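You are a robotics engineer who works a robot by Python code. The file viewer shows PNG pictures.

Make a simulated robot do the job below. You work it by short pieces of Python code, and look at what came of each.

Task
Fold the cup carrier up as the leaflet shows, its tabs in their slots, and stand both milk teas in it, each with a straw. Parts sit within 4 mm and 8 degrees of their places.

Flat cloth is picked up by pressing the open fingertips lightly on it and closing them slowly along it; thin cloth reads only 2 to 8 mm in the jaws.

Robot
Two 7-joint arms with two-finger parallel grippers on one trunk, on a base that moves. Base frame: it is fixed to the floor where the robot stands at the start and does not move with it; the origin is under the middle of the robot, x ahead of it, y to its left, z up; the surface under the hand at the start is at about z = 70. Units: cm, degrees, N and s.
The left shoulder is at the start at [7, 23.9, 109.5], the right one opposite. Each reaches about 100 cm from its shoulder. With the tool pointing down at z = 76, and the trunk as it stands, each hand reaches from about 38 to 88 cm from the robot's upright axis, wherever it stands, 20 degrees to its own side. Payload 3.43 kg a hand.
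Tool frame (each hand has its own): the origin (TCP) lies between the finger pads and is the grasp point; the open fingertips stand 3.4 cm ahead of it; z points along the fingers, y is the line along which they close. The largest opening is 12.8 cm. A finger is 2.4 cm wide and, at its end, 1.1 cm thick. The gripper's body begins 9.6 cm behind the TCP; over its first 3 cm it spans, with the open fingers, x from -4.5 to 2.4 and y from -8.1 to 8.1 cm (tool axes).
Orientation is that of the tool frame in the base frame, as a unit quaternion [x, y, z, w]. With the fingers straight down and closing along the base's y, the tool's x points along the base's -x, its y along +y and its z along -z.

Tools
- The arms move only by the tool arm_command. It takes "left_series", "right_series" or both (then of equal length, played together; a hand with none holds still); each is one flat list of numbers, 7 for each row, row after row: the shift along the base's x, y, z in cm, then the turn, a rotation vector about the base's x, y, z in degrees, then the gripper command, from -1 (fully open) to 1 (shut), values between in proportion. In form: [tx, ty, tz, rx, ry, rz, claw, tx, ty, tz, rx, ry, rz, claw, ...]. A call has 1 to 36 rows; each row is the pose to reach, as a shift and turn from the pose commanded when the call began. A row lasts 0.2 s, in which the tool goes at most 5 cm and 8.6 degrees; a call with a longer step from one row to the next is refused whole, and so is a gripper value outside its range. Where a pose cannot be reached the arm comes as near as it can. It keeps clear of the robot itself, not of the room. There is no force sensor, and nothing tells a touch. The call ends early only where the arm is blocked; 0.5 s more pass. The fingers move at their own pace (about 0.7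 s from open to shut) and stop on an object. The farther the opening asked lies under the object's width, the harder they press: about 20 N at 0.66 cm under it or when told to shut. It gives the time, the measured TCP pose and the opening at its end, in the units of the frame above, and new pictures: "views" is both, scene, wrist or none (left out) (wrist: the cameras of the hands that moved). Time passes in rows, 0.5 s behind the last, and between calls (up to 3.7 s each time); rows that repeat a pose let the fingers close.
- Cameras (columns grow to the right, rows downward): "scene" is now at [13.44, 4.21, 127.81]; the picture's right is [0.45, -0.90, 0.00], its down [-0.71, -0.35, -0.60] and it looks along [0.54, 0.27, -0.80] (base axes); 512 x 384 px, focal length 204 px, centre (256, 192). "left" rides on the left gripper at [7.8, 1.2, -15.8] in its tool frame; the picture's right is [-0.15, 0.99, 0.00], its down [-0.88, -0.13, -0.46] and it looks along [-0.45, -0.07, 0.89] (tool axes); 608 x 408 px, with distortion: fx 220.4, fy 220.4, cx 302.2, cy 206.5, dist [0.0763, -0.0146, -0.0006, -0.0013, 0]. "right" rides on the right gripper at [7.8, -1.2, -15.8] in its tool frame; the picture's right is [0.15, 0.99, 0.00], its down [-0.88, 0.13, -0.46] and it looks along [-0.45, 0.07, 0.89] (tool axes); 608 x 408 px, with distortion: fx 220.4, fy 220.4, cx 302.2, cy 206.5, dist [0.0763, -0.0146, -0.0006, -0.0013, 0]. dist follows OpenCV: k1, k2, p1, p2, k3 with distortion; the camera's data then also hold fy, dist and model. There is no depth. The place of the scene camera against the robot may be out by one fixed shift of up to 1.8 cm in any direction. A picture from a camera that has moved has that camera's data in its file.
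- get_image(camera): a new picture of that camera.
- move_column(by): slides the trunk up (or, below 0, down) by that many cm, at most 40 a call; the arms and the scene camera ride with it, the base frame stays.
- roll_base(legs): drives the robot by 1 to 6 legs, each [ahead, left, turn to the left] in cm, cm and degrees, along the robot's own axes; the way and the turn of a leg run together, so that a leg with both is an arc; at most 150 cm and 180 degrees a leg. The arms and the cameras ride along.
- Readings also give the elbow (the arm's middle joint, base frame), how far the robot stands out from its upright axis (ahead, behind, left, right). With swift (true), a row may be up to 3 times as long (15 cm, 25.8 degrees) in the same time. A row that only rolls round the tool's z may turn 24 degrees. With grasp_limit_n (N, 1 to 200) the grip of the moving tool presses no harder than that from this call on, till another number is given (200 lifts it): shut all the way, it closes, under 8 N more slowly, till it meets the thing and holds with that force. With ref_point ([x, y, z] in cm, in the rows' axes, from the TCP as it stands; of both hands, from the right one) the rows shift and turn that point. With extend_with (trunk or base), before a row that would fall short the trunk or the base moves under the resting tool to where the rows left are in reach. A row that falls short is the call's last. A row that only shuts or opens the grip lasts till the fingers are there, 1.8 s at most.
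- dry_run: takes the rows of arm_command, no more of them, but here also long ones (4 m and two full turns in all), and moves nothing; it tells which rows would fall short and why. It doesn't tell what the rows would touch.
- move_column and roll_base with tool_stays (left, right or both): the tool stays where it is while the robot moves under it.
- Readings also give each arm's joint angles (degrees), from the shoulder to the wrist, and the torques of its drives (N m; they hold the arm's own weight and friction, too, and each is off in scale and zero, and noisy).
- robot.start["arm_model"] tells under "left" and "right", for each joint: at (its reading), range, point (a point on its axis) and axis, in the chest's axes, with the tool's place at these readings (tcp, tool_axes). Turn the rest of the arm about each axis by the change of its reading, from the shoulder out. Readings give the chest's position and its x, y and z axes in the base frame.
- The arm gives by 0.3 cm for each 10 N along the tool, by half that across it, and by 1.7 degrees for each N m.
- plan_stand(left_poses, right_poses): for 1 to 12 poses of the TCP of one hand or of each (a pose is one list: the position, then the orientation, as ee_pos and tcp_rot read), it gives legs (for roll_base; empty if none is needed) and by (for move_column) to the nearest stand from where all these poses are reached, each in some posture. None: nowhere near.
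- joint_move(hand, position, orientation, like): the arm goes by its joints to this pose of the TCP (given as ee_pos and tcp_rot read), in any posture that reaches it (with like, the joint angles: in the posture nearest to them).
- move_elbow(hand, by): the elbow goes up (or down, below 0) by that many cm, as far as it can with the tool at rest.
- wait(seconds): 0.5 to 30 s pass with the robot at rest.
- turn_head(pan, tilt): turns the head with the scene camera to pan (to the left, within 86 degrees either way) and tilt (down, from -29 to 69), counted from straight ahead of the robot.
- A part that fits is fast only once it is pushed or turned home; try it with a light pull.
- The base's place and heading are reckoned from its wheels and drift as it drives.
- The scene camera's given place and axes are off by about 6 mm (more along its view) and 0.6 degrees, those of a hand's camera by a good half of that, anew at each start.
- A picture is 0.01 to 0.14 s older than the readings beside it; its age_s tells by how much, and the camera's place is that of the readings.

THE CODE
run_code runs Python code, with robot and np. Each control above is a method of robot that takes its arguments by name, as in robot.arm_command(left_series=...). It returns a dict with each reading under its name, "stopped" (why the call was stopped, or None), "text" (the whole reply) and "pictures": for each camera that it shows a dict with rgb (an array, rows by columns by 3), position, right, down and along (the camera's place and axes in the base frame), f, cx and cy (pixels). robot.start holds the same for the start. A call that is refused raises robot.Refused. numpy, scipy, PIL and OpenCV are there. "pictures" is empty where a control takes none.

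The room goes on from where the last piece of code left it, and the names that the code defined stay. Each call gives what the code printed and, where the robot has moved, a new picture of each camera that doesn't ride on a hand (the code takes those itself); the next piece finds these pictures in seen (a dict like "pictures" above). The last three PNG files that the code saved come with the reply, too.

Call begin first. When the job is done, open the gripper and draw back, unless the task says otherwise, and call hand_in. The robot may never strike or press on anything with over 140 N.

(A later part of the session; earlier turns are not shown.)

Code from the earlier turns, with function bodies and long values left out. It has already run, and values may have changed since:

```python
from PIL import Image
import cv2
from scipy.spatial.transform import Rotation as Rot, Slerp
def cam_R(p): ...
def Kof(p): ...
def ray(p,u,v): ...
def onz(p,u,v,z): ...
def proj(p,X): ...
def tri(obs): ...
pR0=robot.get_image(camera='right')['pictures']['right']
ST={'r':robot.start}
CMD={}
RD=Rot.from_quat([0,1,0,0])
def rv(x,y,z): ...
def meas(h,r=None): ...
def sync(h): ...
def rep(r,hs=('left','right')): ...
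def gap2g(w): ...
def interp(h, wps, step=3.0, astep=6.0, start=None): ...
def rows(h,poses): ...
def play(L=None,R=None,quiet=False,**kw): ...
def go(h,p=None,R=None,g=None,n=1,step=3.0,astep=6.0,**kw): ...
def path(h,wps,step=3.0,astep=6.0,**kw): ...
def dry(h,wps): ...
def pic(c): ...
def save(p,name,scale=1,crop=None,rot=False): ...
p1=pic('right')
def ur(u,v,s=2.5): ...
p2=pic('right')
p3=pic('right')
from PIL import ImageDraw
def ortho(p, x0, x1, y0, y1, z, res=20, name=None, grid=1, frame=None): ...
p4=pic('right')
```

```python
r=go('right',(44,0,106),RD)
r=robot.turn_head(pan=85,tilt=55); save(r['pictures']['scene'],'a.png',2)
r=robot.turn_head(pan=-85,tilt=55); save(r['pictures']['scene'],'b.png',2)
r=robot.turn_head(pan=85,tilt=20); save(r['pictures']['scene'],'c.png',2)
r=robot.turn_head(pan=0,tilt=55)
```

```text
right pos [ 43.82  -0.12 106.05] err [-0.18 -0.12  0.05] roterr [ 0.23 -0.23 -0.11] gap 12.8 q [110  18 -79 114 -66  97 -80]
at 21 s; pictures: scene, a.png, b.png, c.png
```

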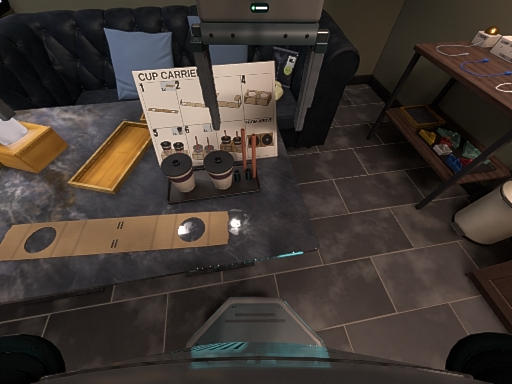

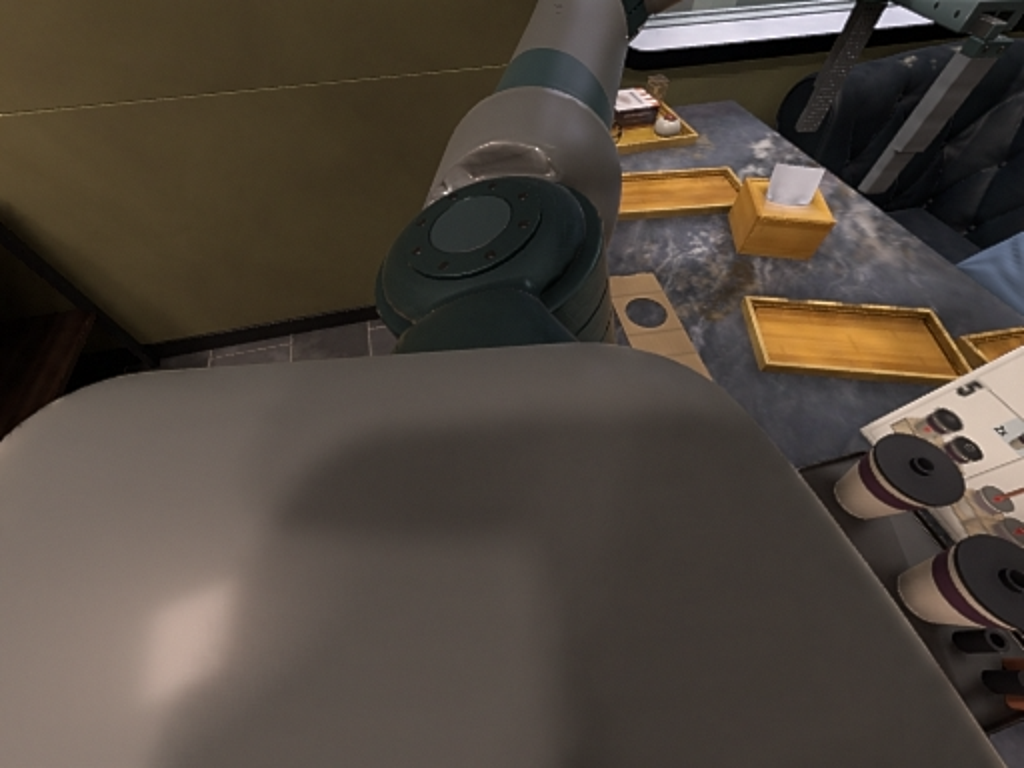

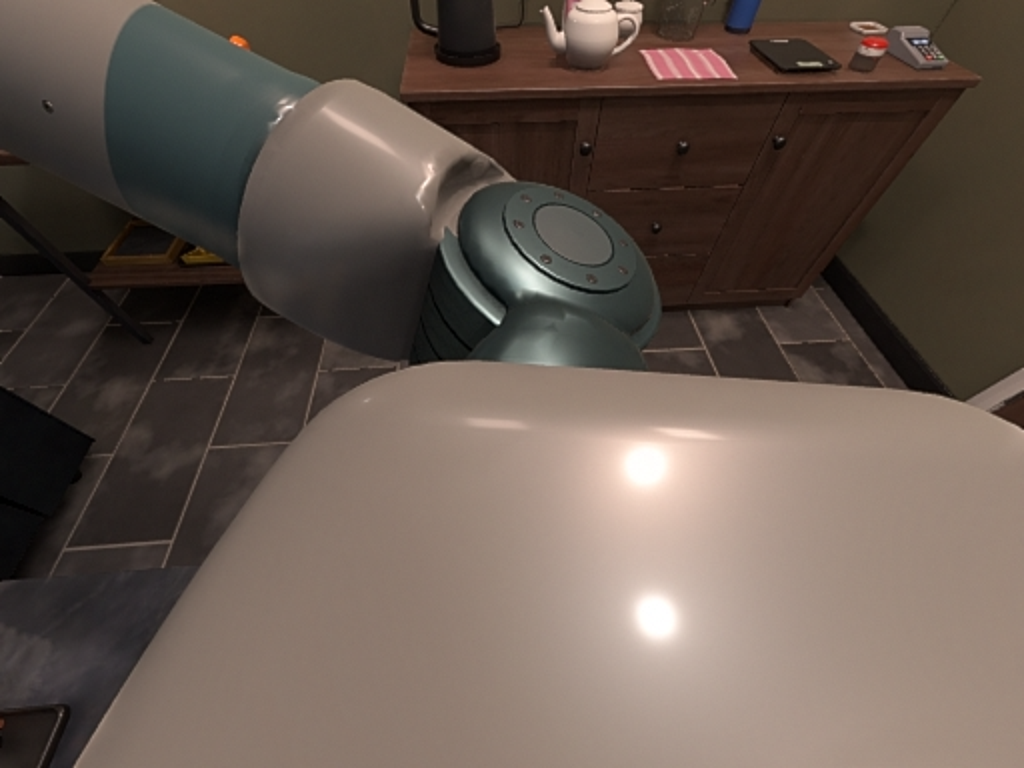

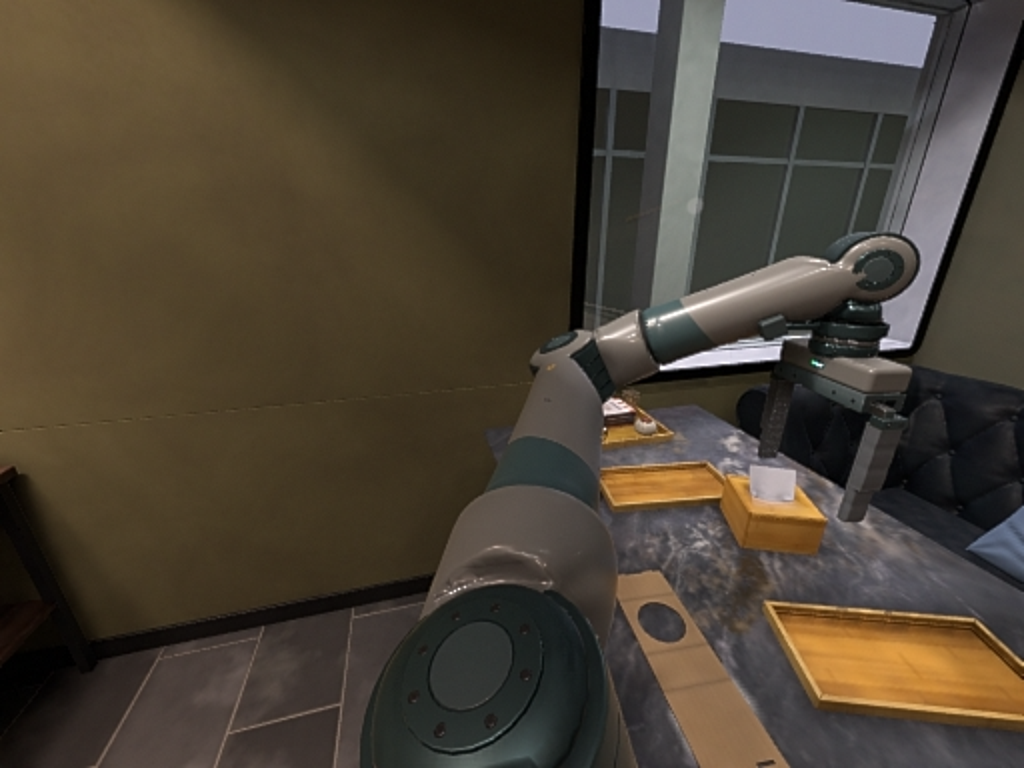

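```python
r=robot.roll_base(legs=[[-17.5,0,0],[1.3,35,4.3]])
print(r['text']); ST['r']=r; sync('left'); sync('right')
```

```text
clock: 25.6
left_ee_pos: [26.23, 91.54, 104.93]
left_tcp_rot: [-0.04, 0.999, 0.0, -0.001]
left_finger_gap: 12.81
left_joint angles: [106.1, 76.4, -78.7, 102.4, 100.2, -115.3, 28.7]
left_joint torques: [14.25, -7.05, 7.76, -0.98, -0.07, -0.11, 0.01]
left_elbow: [-3.02, 100.62, 113.72]
right_ee_pos: [26.46, 37.75, 106.01]
right_tcp_rot: [-0.039, 0.999, 0.001, 0.002]
right_finger_gap: 12.8
right_joint angles: [109.9, 17.4, -79.1, 114.0, -66.1, 96.9, -80.0]
right_joint torques: [25.13, 0.4, 10.33, -5.57, 0.14, -0.06, -0.18]
right_elbow: [31.38, 4.34, 124.44]
trunk travel left (down, up): [-57.6, 36.4]
robot x, y, heading: [-17.12, 34.49, 4.4]
stands out: [54.1, 29.9, 72.2, 40.1]
chest position: [-17.03, 34.73, 109.54]
chest axes: [[0.9968, 0.0797, -0.0034], [-0.0797, 0.9968, -0.0015], [0.0033, 0.0018, 1.0]]
head pan, tilt: [0.0, 55.1]
at 26 s; pictures: scene
```

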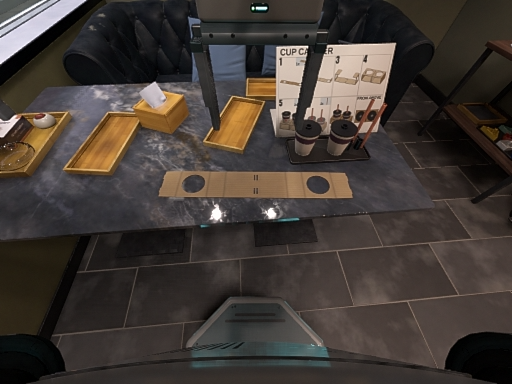

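```python
FR=dict(c=np.array([37.2,39.3,0]),th=4.3)
def RF(): return rv(0,0,FR['th'])
def W(a,b,z): return FR['c']+RF().apply([a,b,z])
def Wn(X): return FR['c']+RF().apply(X)
def Fr(X): return RF().inv().apply(np.array(X)-FR['c'])
def O(*rs):
    R=RD
    for r_ in rs: R=r_*R
    return RF()*R
wp=[(W(-4,-24,98),O(rv(0,-30,0)),None),(W(-4,-24,90),O(rv(0,-75,0)),None),(W(-4,-24,78),O(rv(0,-75,0)),None)]
dry('right',wp)
r=path('right',wp)
print(r['right_elbow'])
p5=pic('right'); save(p5,'a.png',2.5,rot=True)
```

```text
right hand would fall short: row 2, 3 (row 2: joint 4 at its end (1 is at the shoulder); short by 7.3 cm and 40.0 degrees; another posture of the arm reaches the last pose; with extend_with the robot looks for a place from which the rows are in reach)
right pos [35.17 15.08 97.34] err [ 0.16  0.01 19.34] roterr [-2.98 40.77  0.08] gap 12.8 q [ 100   55  -85  144 -110   92  -92]
[20.83, -19.88, 114.37]
at 28 s; pictures: scene, a.png
```

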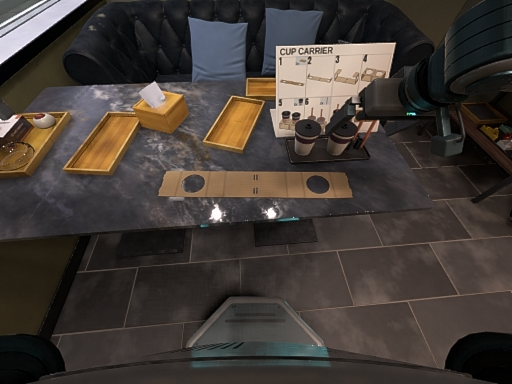

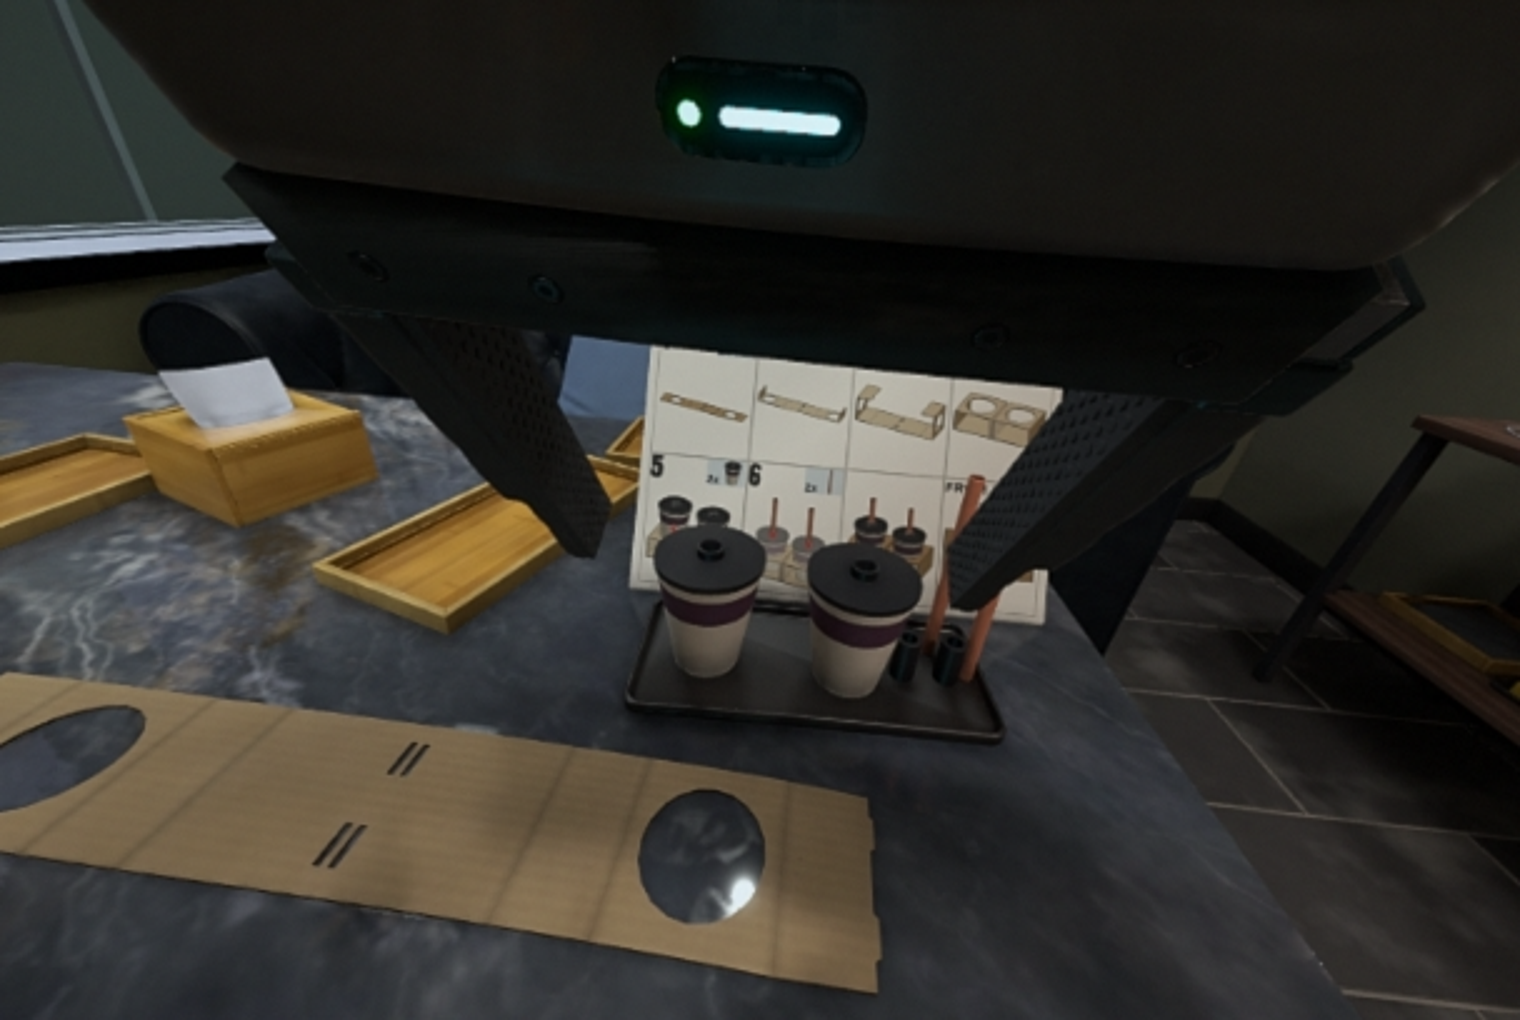

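```python
print(r['text'])
sync('right')
def play(L=None,R=None,quiet=False,check=True,**kw):
    d={}
    if L: d['left']=list(L)
    if R: d['right']=list(R)
    n=max(len(v) for v in d.values())
    for h in d: d[h]+= [d[h][-1]]*(n-len(d[h]))
    i=0
    while i<n:
        k=min(36,n-i)
        for h in d:
            for j in range(k):
                if np.degrees((d[h][i+j][1]*CMD[h]['R'].inv()).magnitude())>165: k=min(k,j);break
        a={h+'_series':rows(h,d[h][i:i+k]) for h in d}
        if check:
            t=robot.dry_run(**a)['text']
            if 'short' in t or 'every row is in reach' not in t: raise RuntimeError('DRY: '+t)
        r=robot.arm_command(**a,**kw); ST['r']=r
        for h in d:
            p,Rr,g=d[h][i+k-1]; CMD[h]=dict(p=np.array(p),R=Rr,g=g)
        i+=k
        bad=any(np.linalg.norm(meas(h)[0]-CMD[h]['p'])>1.5 or np.degrees((meas(h)[1]*CMD[h]['R'].inv()).magnitude())>5 for h in d)
        if r.get('stopped') or bad or 'short' in r['text']:
            print(r['text'])
            rep(r,d.keys())
            for h in d: sync(h)
            raise RuntimeError('stopped/short')
    if not quiet: rep(r,d.keys())
    return r
r=robot.move_column(by=12); ST['r']=r; sync('left'); sync('right'); rep(r)
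wp=[(W(0,-24,90),O(rv(0,-30,0)),None),(W(0,-24,82),O(rv(0,-70,0)),None),(W(0,-24,77),O(rv(0,-75,0)),None)]
dry('right',wp)
```

```text
clock: 28.1
left_ee_pos: [26.25, 91.57, 104.9]
left_tcp_rot: [-0.04, 0.999, 0.0, -0.001]
left_finger_gap: 12.81
left_joint angles: [106.1, 76.3, -78.7, 102.1, 100.2, -115.3, 28.5]
left_joint torques: [13.96, -7.03, 7.8, -1.17, 0.0, -0.13, 0.04]
left_elbow: [-2.76, 100.75, 113.98]
right_ee_pos: [35.17, 15.08, 97.34]
right_tcp_rot: [-0.036, 0.955, 0.012, 0.293]
right_finger_gap: 12.8
right_joint angles: [100.1, 55.1, -85.1, 144.1, -110.2, 92.2, -91.8]
right_joint torques: [19.24, -1.19, 10.44, -3.77, -0.39, -0.22, -0.18]
right_elbow: [20.83, -19.88, 114.37]
right hand out of reach, approached as far as the arm can: row 10 (row 10: joint 4 at its end (1 is at the shoulder); short by 0.3 cm and 2.0 degrees)
right joints allow a turn about the tool's z of: [270.0, -80.0]
trunk travel left (down, up): [-57.6, 36.4]
robot x, y, heading: [-17.12, 34.49, 4.4]
stands out: [53.6, 29.9, 72.1, 64.2]
chest position: [-16.96, 34.57, 109.34]
chest axes: [[0.9968, 0.0797, -0.0032], [-0.0797, 0.9968, -0.001], [0.0031, 0.0012, 1.0]]
head pan, tilt: [0.0, 55.1]
left pos [ 26.3   91.27 116.87] err [0. 0. 0.] roterr [0. 0. 0.] gap 12.81 q [ 105   76  -78  102  100 -115   29]
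right pos [ 35.23  14.93 109.34] err [0. 0. 0.] roterr [0. 0. 0.] gap 12.8 q [ 100   55  -86  144 -110   92  -92]
right hand would fall short: row 2, 3 (row 2: joint 5 at its end (1 is at the shoulder); short by 5.1 cm and 26.0 degrees; another posture of the arm reaches the last pose; with extend_with the robot looks for a place from which the rows are in reach)
at 30 s; pictures: scene
```

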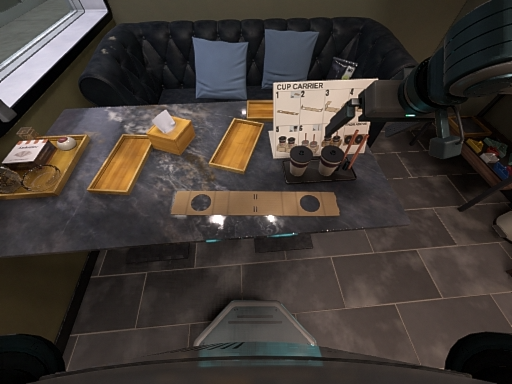

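```python
SG={'right':-1,'left':1}
def OS(h,t):
    # straddle orientation, camera on the inner side; t>0: hand leans inward (toward the carrier's middle)
    s=SG[h]
    return RF()*rv(s*t,0,0)*rv(0,0,s*90)*RD
print(OS('right',30).apply([[1,0,0],[0,0,1]]))
for h in ['right','left']:
    s=SG[h]
    wp=[(W(0,s*29,95),OS(h,0),None),(W(0,s*29,73.5),OS(h,0),None)]
    for t in [20,40,60,0,-30,-60,-75]:
        wp.append((W(0,s*29-s*3.4*np.sin(np.radians(t)),76),OS(h,t),None))
    dry(h,wp)
    wp=[(W(0,s*15,95),OS(h,0),None),(W(0,s*15,73.5),OS(h,0),None)]
    for t in [20,40,60,0,-30,-60,-75]:
        wp.append((W(0,s*12-s*3.4*np.sin(np.radians(t)),76),OS(h,t),None))
    dry(h,wp)
```

```text
[[-0.06  0.86 -0.5 ]
 [ 0.04 -0.5  -0.87]]
every row is in reach
every row is in reach
every row is in reach
every row is in reach
at 30 s; pictures: scene
```

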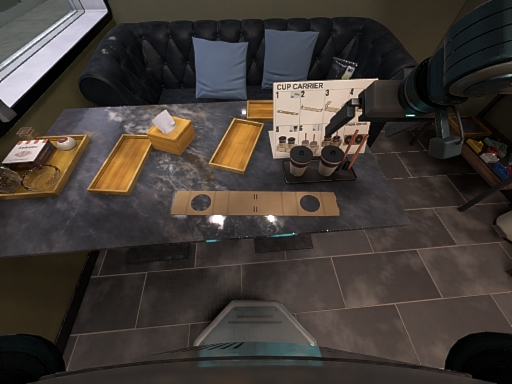

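```python
L=interp('left',[(W(0,27,100),OS('left',0),None),(W(0,24,84),None,None)])
R=interp('right',[(W(0,-27,100),OS('right',0),None),(W(0,-24,84),None,None)])
r=play(L=L,R=R)
print(r['text'])
pl=pic('left');pr=pic('right');save(pl,'a.png',2.5);save(pr,'b.png',2.5)
```

```text
left pos [35.14 63.3  84.24] err [-0.26  0.07  0.24] roterr [0.48 0.18 0.16] gap 12.81 q [ 76  47 -94 111  76 -80 155]
right pos [38.98 15.43 83.98] err [-0.02  0.06 -0.02] roterr [-0.41  0.23  0.16] gap 12.8 q [  74   46  -91  111 -105   82  -24]
clock: 35.6
left_ee_pos: [35.14, 63.3, 84.24]
left_tcp_rot: [0.734, -0.679, -0.004, -0.002]
left_finger_gap: 12.81
left_joint angles: [76.4, 47.2, -94.4, 111.0, 75.8, -80.4, 155.2]
left_joint torques: [22.36, 2.69, 8.22, 1.99, 0.03, -0.17, 0.1]
left_elbow: [15.87, 90.16, 114.68]
right_ee_pos: [38.98, 15.43, 83.98]
right_tcp_rot: [0.679, 0.734, -0.004, 0.001]
right_finger_gap: 12.8
right_joint angles: [74.0, 45.9, -91.4, 110.9, -105.1, 82.3, -23.7]
right_joint torques: [24.44, 1.04, 12.45, 2.28, 0.08, 0.11, -0.33]
right_elbow: [24.55, -14.46, 113.31]
left joints allow a turn about the tool's z of: [330.0, -20.0]
right joints allow a turn about the tool's z of: [200.0, -150.0]
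trunk travel left (down, up): [-69.6, 24.4]
robot x, y, heading: [-17.12, 34.48, 4.4]
stands out: [62.7, 29.9, 60.4, 59.4]
chest position: [-16.76, 34.51, 122.18]
chest axes: [[0.9968, 0.0796, -0.0041], [-0.0796, 0.9968, 0.0], [0.004, 0.0004, 1.0]]
head pan, tilt: [0.0, 55.1]
at 36 s; pictures: scene, a.png, b.png
```

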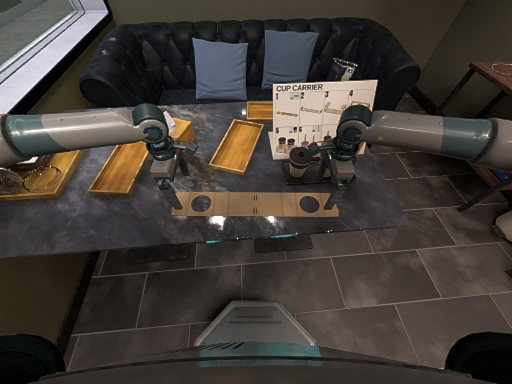

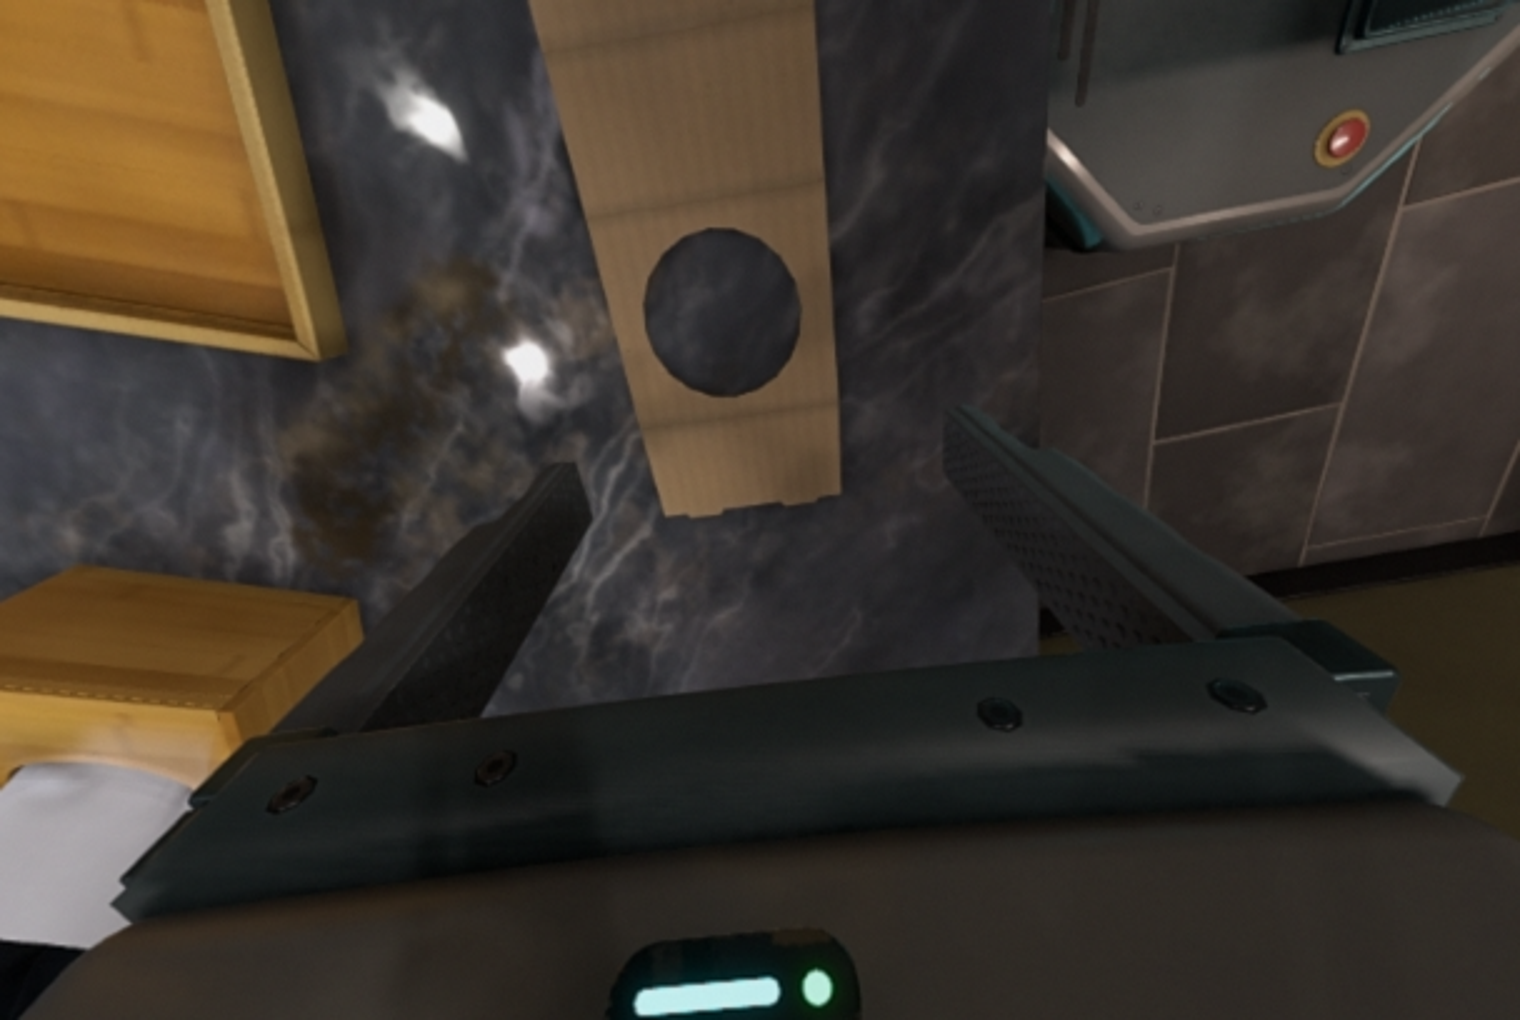

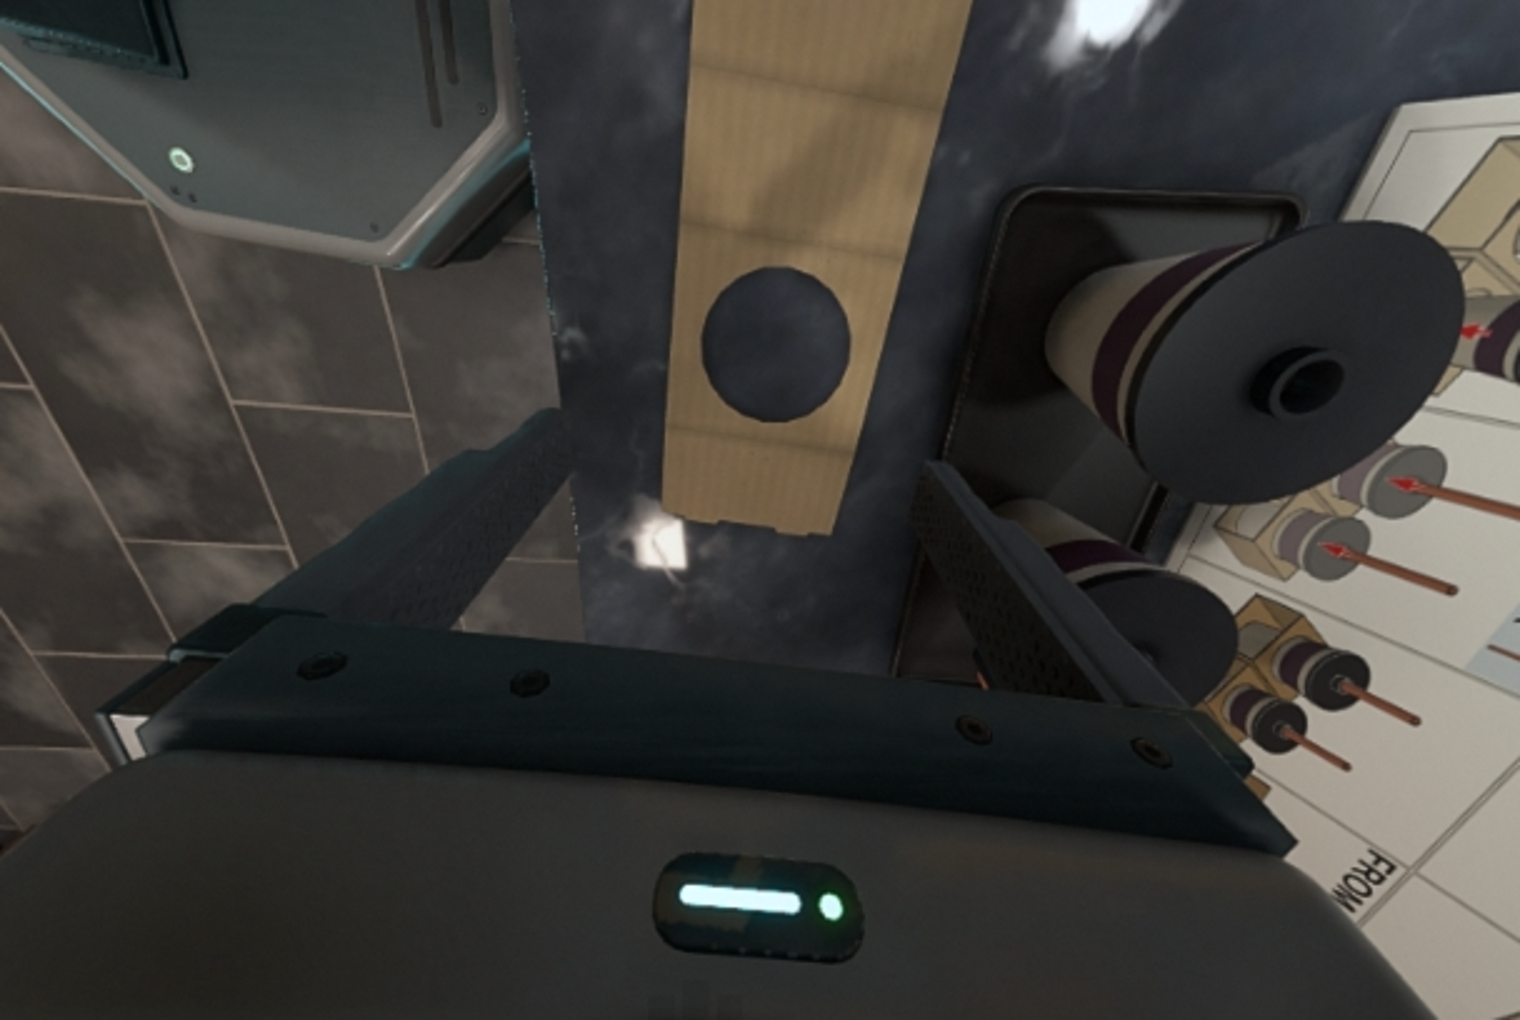

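```python
CAL={'left':np.zeros(6),'right':np.zeros(6)}
def corr(p,c=None):
    if 'hand' not in p: return p
    c=CAL[p['hand']] if c is None else c
    q=dict(p); Rt=p['tR']
    q['position']=p['pos0']+Rt.apply(c[:3])
    D=Rt*Rot.from_rotvec(np.radians(c[3:]))*Rt.inv()
    M=D.apply(p['M0']); q['right'],q['down'],q['along']=M
    return q
def pic(c):
    r=robot.get_image(camera=c); p=dict(r['pictures'][c])
    if c in CAL:
        src=r if c+'_ee_pos' in r else ST['r']
        p['hand']=c; p['tp'],p['tR']=meas(c,src); p['pos0']=np.array(p['position'],float)
        M=cam_R(p); u,_,vt=np.linalg.svd(M); p['M0']=u@vt
        p=corr(p)
    return p
VIEWS={'left':[],'right':[]}
def both(Lp,Rp,**kw):
    return play(L=interp('left',Lp),R=interp('right',Rp),**kw)
def shot():
    robot.wait(seconds=0.5)
    for h in VIEWS: VIEWS[h].append(pic(h))
print(robot.get_image(camera='left').keys())
shot()
def pose(h,a,b,z,t,yaw=0,pitch=0):
    s=SG[h]; return (W(a,s*b,z),RF()*rv(0,pitch,0)*rv(0,0,-s*yaw)*RF().inv()*OS(h,t),None)
for args in [(0,20,80,-25),(0,12,80,-45),(0,22,90,-10,45),(0,18,90,0,90),(0,20,78,0,90),(-2,22,84,20,20)]:
    both([pose('left',*args)],[pose('right',*args)]); shot()
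both([pose('left',0,26,84,0)],[pose('right',0,26,84,0)])
def fo(p,a0,a1,b0,b1,z,res=20,name=None,grid=1): return ortho(p,a0,a1,b0,b1,z,res,name,grid,frame=Wn)
for h in VIEWS:
    ims=[fo(p,-8,8,-35,35,70.2,14,grid=5) for p in VIEWS[h]]
    Image.fromarray(np.vstack([np.array(i) for i in ims])).save(h+'.png')
```

```text
dict_keys(['stopped', 'text', 'taken', 'pictures'])
left pos [35.64 59.33 80.34] err [-0.06  0.09  0.34] roterr [ 0.22  0.33 -0.22] gap 12.81 q [ 65  52 -87 106  87 -58 138]
right pos [38.59 19.53 80.03] err [-0.11  0.17  0.03] roterr [-0.07  0.22  0.32] gap 12.8 q [ 62  51 -84 106 -96  60 -39]
left pos [35.89 51.42 80.14] err [-0.41  0.15  0.14] roterr [0.47 0.18 0.11] gap 12.81 q [ 56  49 -81 102 100 -45 126]
right pos [37.75 27.5  80.15] err [-0.35  0.17  0.15] roterr [-0.26  0.12  0.05] gap 12.8 q [ 54  47 -78 102 -84  46 -51]
left pos [35.46 61.27 90.13] err [-0.09  0.03  0.13] roterr [ 0.13  0.03 -0.3 ] gap 12.81 q [ 80  47 -89 108  90 -83 104]
right pos [38.71 17.34 90.02] err [-0.14 -0.02  0.02] roterr [-0.28  0.39 -0.28] gap 12.8 q [ 77  46 -86 108 -91  85 -73]
left pos [35.68 57.32 90.16] err [-0.17  0.07  0.16] roterr [-0.    0.   -0.17] gap 12.81 q [ 82  41 -93 113  81 -85  72]
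right pos [38.4  21.58 90.05] err [-0.15  0.23  0.05] roterr [-0.45 -0.13 -0.06] gap 12.8 q [  80   40  -91  113 -100   87 -106]
left pos [35.57 59.37 78.08] err [-0.13  0.13  0.08] roterr [-0.    0.11 -0.17] gap 12.81 q [ 72  41 -97 106  71 -76  68]
right pos [38.74 19.4  78.05] err [0.04 0.04 0.05] roterr [-0.34 -0.01 -0.17] gap 12.8 q [  70   40  -96  106 -110   78 -110]
left pos [33.44 61.14 84.25] err [-0.12  0.05  0.25] roterr [ 0.15  0.03 -0.06] gap 12.81 q [  71   38  -92  117   60 -103  150]
right pos [36.88 17.39 84.15] err [0.02 0.18 0.15] roterr [-0.29 -0.13 -0.26] gap 12.8 q [  72   36  -94  117 -119  102  -28]
left pos [35.08 65.39 84.18] err [-0.17  0.16  0.18] roterr [0.16 0.17 0.16] gap 12.81 q [ 67  49 -81 111  73 -87 151]
right pos [38.96 13.5  84.1 ] err [-0.19  0.13  0.1 ] roterr [-0.25  0.07  0.16] gap 12.8 q [  68   48  -83  111 -107   87  -27]
at 53 s; pictures: scene, left.png, right.png
```

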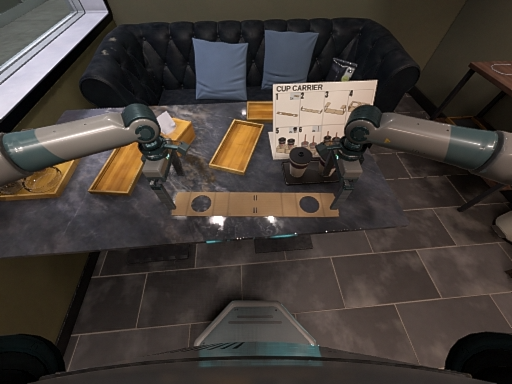

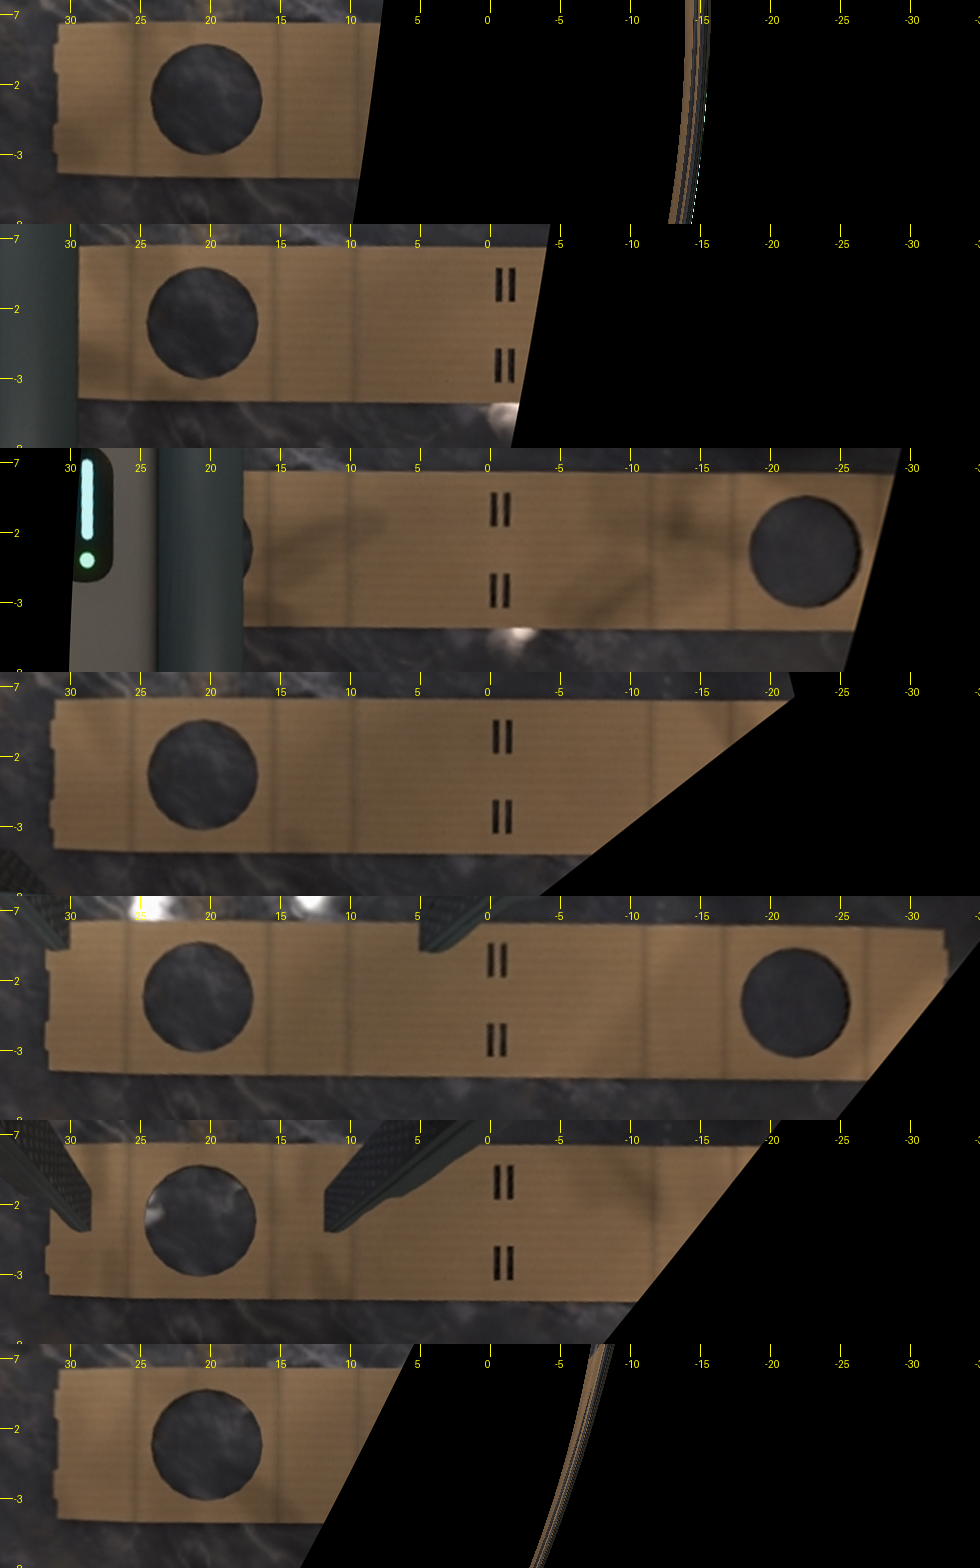

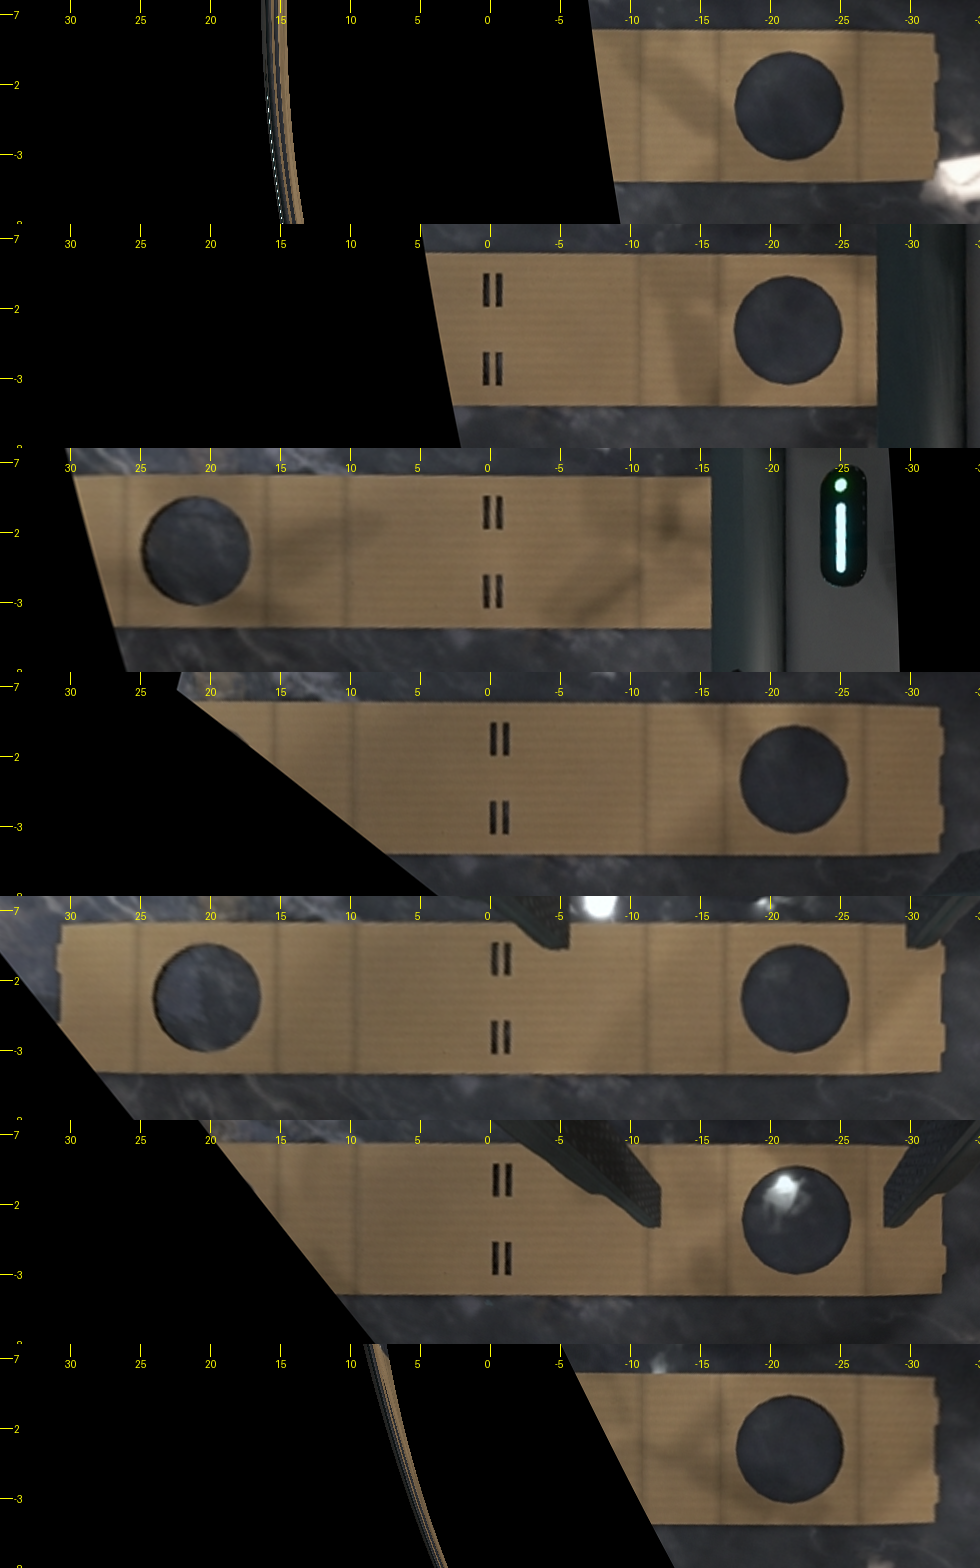

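```python
from scipy.optimize import least_squares
from scipy.ndimage import map_coordinates, gaussian_filter1d
def rays(p,uv):
    uv=np.array(uv,float).reshape(-1,1,2); d=p.get('dist',None)
    if d is not None: xy=cv2.undistortPointsIter(uv,Kof(p),np.array(d,float),None,None,(3,50,1e-9))[:,0]
    else: xy=(uv[:,0]-[p['cx'],p['cy']])/p['f']
    return np.c_[xy,np.ones(len(xy))]
def samp(img,uv): return map_coordinates(img,[uv[:,1],uv[:,0]],order=1,cval=np.nan)
def valid(p,X):
    c=(X-p['position'])@cam_R(p).T
    return (c[:,2]>1)&(np.hypot(c[:,0],c[:,1])/np.maximum(c[:,2],1e-3)<1.7)
def edge_obs(p,ca,cb,zc,rng=0.9):
    im=p['rgb'].astype(float); lum=im[...,0]; col=im[...,0]-im[...,2]
    S=[]
    for b in np.arange(-25,25.1,1.0):
        S+= [('e+',ca+5.45,cb+b,1,0),('e-',ca-5.45,cb+b,-1,0)]
    for s in (1,-1):
        for t in np.radians(np.arange(0,360,12)):
            S.append(('h%d'%s,ca+3.9*np.cos(t),cb+s*21.1+3.9*np.sin(t),-np.cos(t),-np.sin(t)))
        for a in (-4.6,-1,0,1,4.6): S.append(('n%d'%s,ca+a,cb+s*31.5,0,s))
    ts=np.arange(-rng,rng,0.03); out=[]
    for k,a,b,na,nb in S:
        X=Wn(np.c_[a+ts*na,b+ts*nb,np.full(len(ts),zc)])
        if not valid(p,X).all(): continue
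        uv=proj(p,X); v=samp(lum,uv); c=samp(col,uv)
        if np.isnan(v).any(): continue
        if c[:5].mean()<25 or c[-5:].mean()>c[:5].mean()*0.3 or v[-5:].mean()>v[:5].mean()*0.75: continue
        g=-gaussian_filter1d(v,2.5,order=1); i=g.argmax()
        if i<4 or i>len(ts)-5: continue
        di=0.5*(g[i-1]-g[i+1])/(g[i-1]-2*g[i]+g[i+1])
        out.append((k,uv[i]+di*(uv[i+1]-uv[i-1])/2))
    return out
OBS=[]
for h in VIEWS:
    for p in VIEWS[h]:
        o=edge_obs(p,0.6,-0.5,70.2); OBS.append((p,[k for k,_ in o],rays(p,[u for _,u in o]))); print(h,len(o))
def resid(x,per=False):
    ca,cb,th,z,hw,hr,hb,eb=x[:8]; out=[]
    for p,ks,rr in OBS:
        q=corr(p,x[8:14] if p['hand']=='left' else x[14:20])
        d=rr@cam_R(q); X=q['position']+d*((z-q['position'][2])/d[:,2])[:,None]
        Y=rv(0,0,-th).apply(Fr(X)-[ca,cb,0]); ks=np.array(ks); e=np.zeros(len(ks))
        m=ks=='e+';e[m]=Y[m,0]-hw
        m=ks=='e-';e[m]=-Y[m,0]-hw
        for s in (1,-1):
            m=ks=='h%d'%s; e[m]=hr-np.hypot(Y[m,0],Y[m,1]-s*hb)
            m=ks=='n%d'%s; e[m]=s*Y[m,1]-eb
        out.append(e)
    if per: return out
    return np.concatenate(out+[x[8:11]*.1,x[11:14]*.1,x[14:17]*.1,x[17:20]*.1])
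x0=np.r_[0.6,-0.5,0,70.2,5.45,3.9,21.1,31.5,np.zeros(12)]
sol=least_squares(resid,x0,loss='soft_l1',f_scale=0.05); x=sol.x
print(x[:8],x[8:14],x[14:])
print([round(float(np.median(np.abs(e))),3) for e in resid(x,True)])
```

```text
left 66
left 82
left 110
left 109
left 158
left 102
left 64
right 70
right 88
right 110
right 113
right 162
right 104
right 69
[ 0.91 -0.42 -0.29 70.2   5.42  3.88 21.01 31.43] [-0.35 -0.1   0.72  0.23 -0.18 -0.1 ] [ 0.35  0.45  0.1   0.05 -0.78  0.2 ]
[0.023, 0.027, 0.04, 0.049, 0.026, 0.038, 0.03, 0.016, 0.025, 0.051, 0.106, 0.017, 0.058, 0.066]
at 53 s; pictures: none, as the robot has not moved
```

```python
CAL['left']=x[8:14].copy();CAL['right']=x[14:20].copy()
FR['c']=W(x[0],x[1],0);FR['th']+=x[2];print(FR)
for h in VIEWS: VIEWS[h]=[corr(p) for p in VIEWS[h]]
def draw(p,name,lines=(),pts=(),scale=2.5,crop=None,rot=False):
    im=Image.fromarray(p['rgb']); c=crop or (0,0,im.width,im.height)
    im=im.crop(c); im=im.resize((int(im.width*scale),int(im.height*scale)),Image.BICUBIC); d=ImageDraw.Draw(im)
    f=lambda X:[tuple(u) for u in (proj(p,X)-c[:2]+0.5)*scale]
    for l in lines:
        l=np.array(l,float); P=np.concatenate([np.linspace(l[i],l[i+1],8) for i in range(len(l)-1)])
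        if valid(p,P).all(): d.line(f(P),fill=(0,255,0),width=1)
    for X in pts:
        u=f([X])[0]; d.ellipse([u[0]-3,u[1]-3,u[0]+3,u[1]+3],outline=(255,0,0))
    if rot: im=im.rotate(180)
    if name: im.save(name)
    return im
ims=[]
for h in VIEWS:
    p=VIEWS[h][0]
    T=lambda X:p['tp']+p['tR'].apply(X)
    ims.append(np.array(draw(p,None,[T([[1.2,s*6.4,-3],[1.2,s*6.4,3.4],[-1.2,s*6.4,3.4],[-1.2,s*6.4,-3]]) for s in(1,-1)],scale=6,crop=(180,145,430,245))))
Image.fromarray(np.vstack(ims)).save('a.png')
ims=[np.array(fo(VIEWS['left'][3],-7,7,-2,34,70.2,42)),np.array(fo(VIEWS['right'][3],-7,7,-34,2,70.2,42))]
Image.fromarray(np.vstack(ims)).save('b.png')
from scipy.signal import find_peaks
for h in VIEWS:
  for i in (0,1,3,5):
    p=VIEWS[h][i]; bs=np.arange(-33,33,0.02)
    for aa in ([4.3,4.6,4.9,-4.3,-4.6,-4.9],[2.4,2.8,3.2,-2.4,-2.8,-3.2]):
        v=np.mean([np.where(valid(p,Wn(np.c_[bs*0+a,bs,bs*0+70.2])),samp(p['rgb'][...,0].astype(float),proj(p,Wn(np.c_[bs*0+a,bs,bs*0+70.2]))),np.nan) for a in aa],0)
        v=gaussian_filter1d(np.nan_to_num(v),5); pk,_=find_peaks(-v,prominence=6,width=(3,60)); print(h,i,bs[pk])
```

```text
{'c': array([38.14, 38.95,  0.  ]), 'th': np.float64(4.009062518930967)}
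left 0 [16.08 26.  ]
left 0 [16.04 25.98]
left 1 [10.54 16.12]
left 1 [-0.36  0.54 10.5  16.08 26.02]
left 3 [16.06 25.98]
left 3 [-0.42  0.48 10.44 16.02 22.62 25.98]
left 5 [15.98 25.96]
left 5 [-10.62  -0.64   0.28  15.98  25.96]
right 0 [-31.58 -26.   -16.   -10.36]
right 0 [-32.14 -25.96 -16.04 -10.38]
right 1 [-25.94 -10.3 ]
right 1 [-25.9  -10.28  -0.36   0.54]
right 3 [-26.14 -10.54]
right 3 [-26.14 -16.18 -10.52  -0.64   0.26]
right 5 [-26.06 -16.06 -10.44  10.42]
right 5 [-32.08 -26.04  -0.48   0.42  10.36]
at 53 s; pictures: a.png, b.png
```

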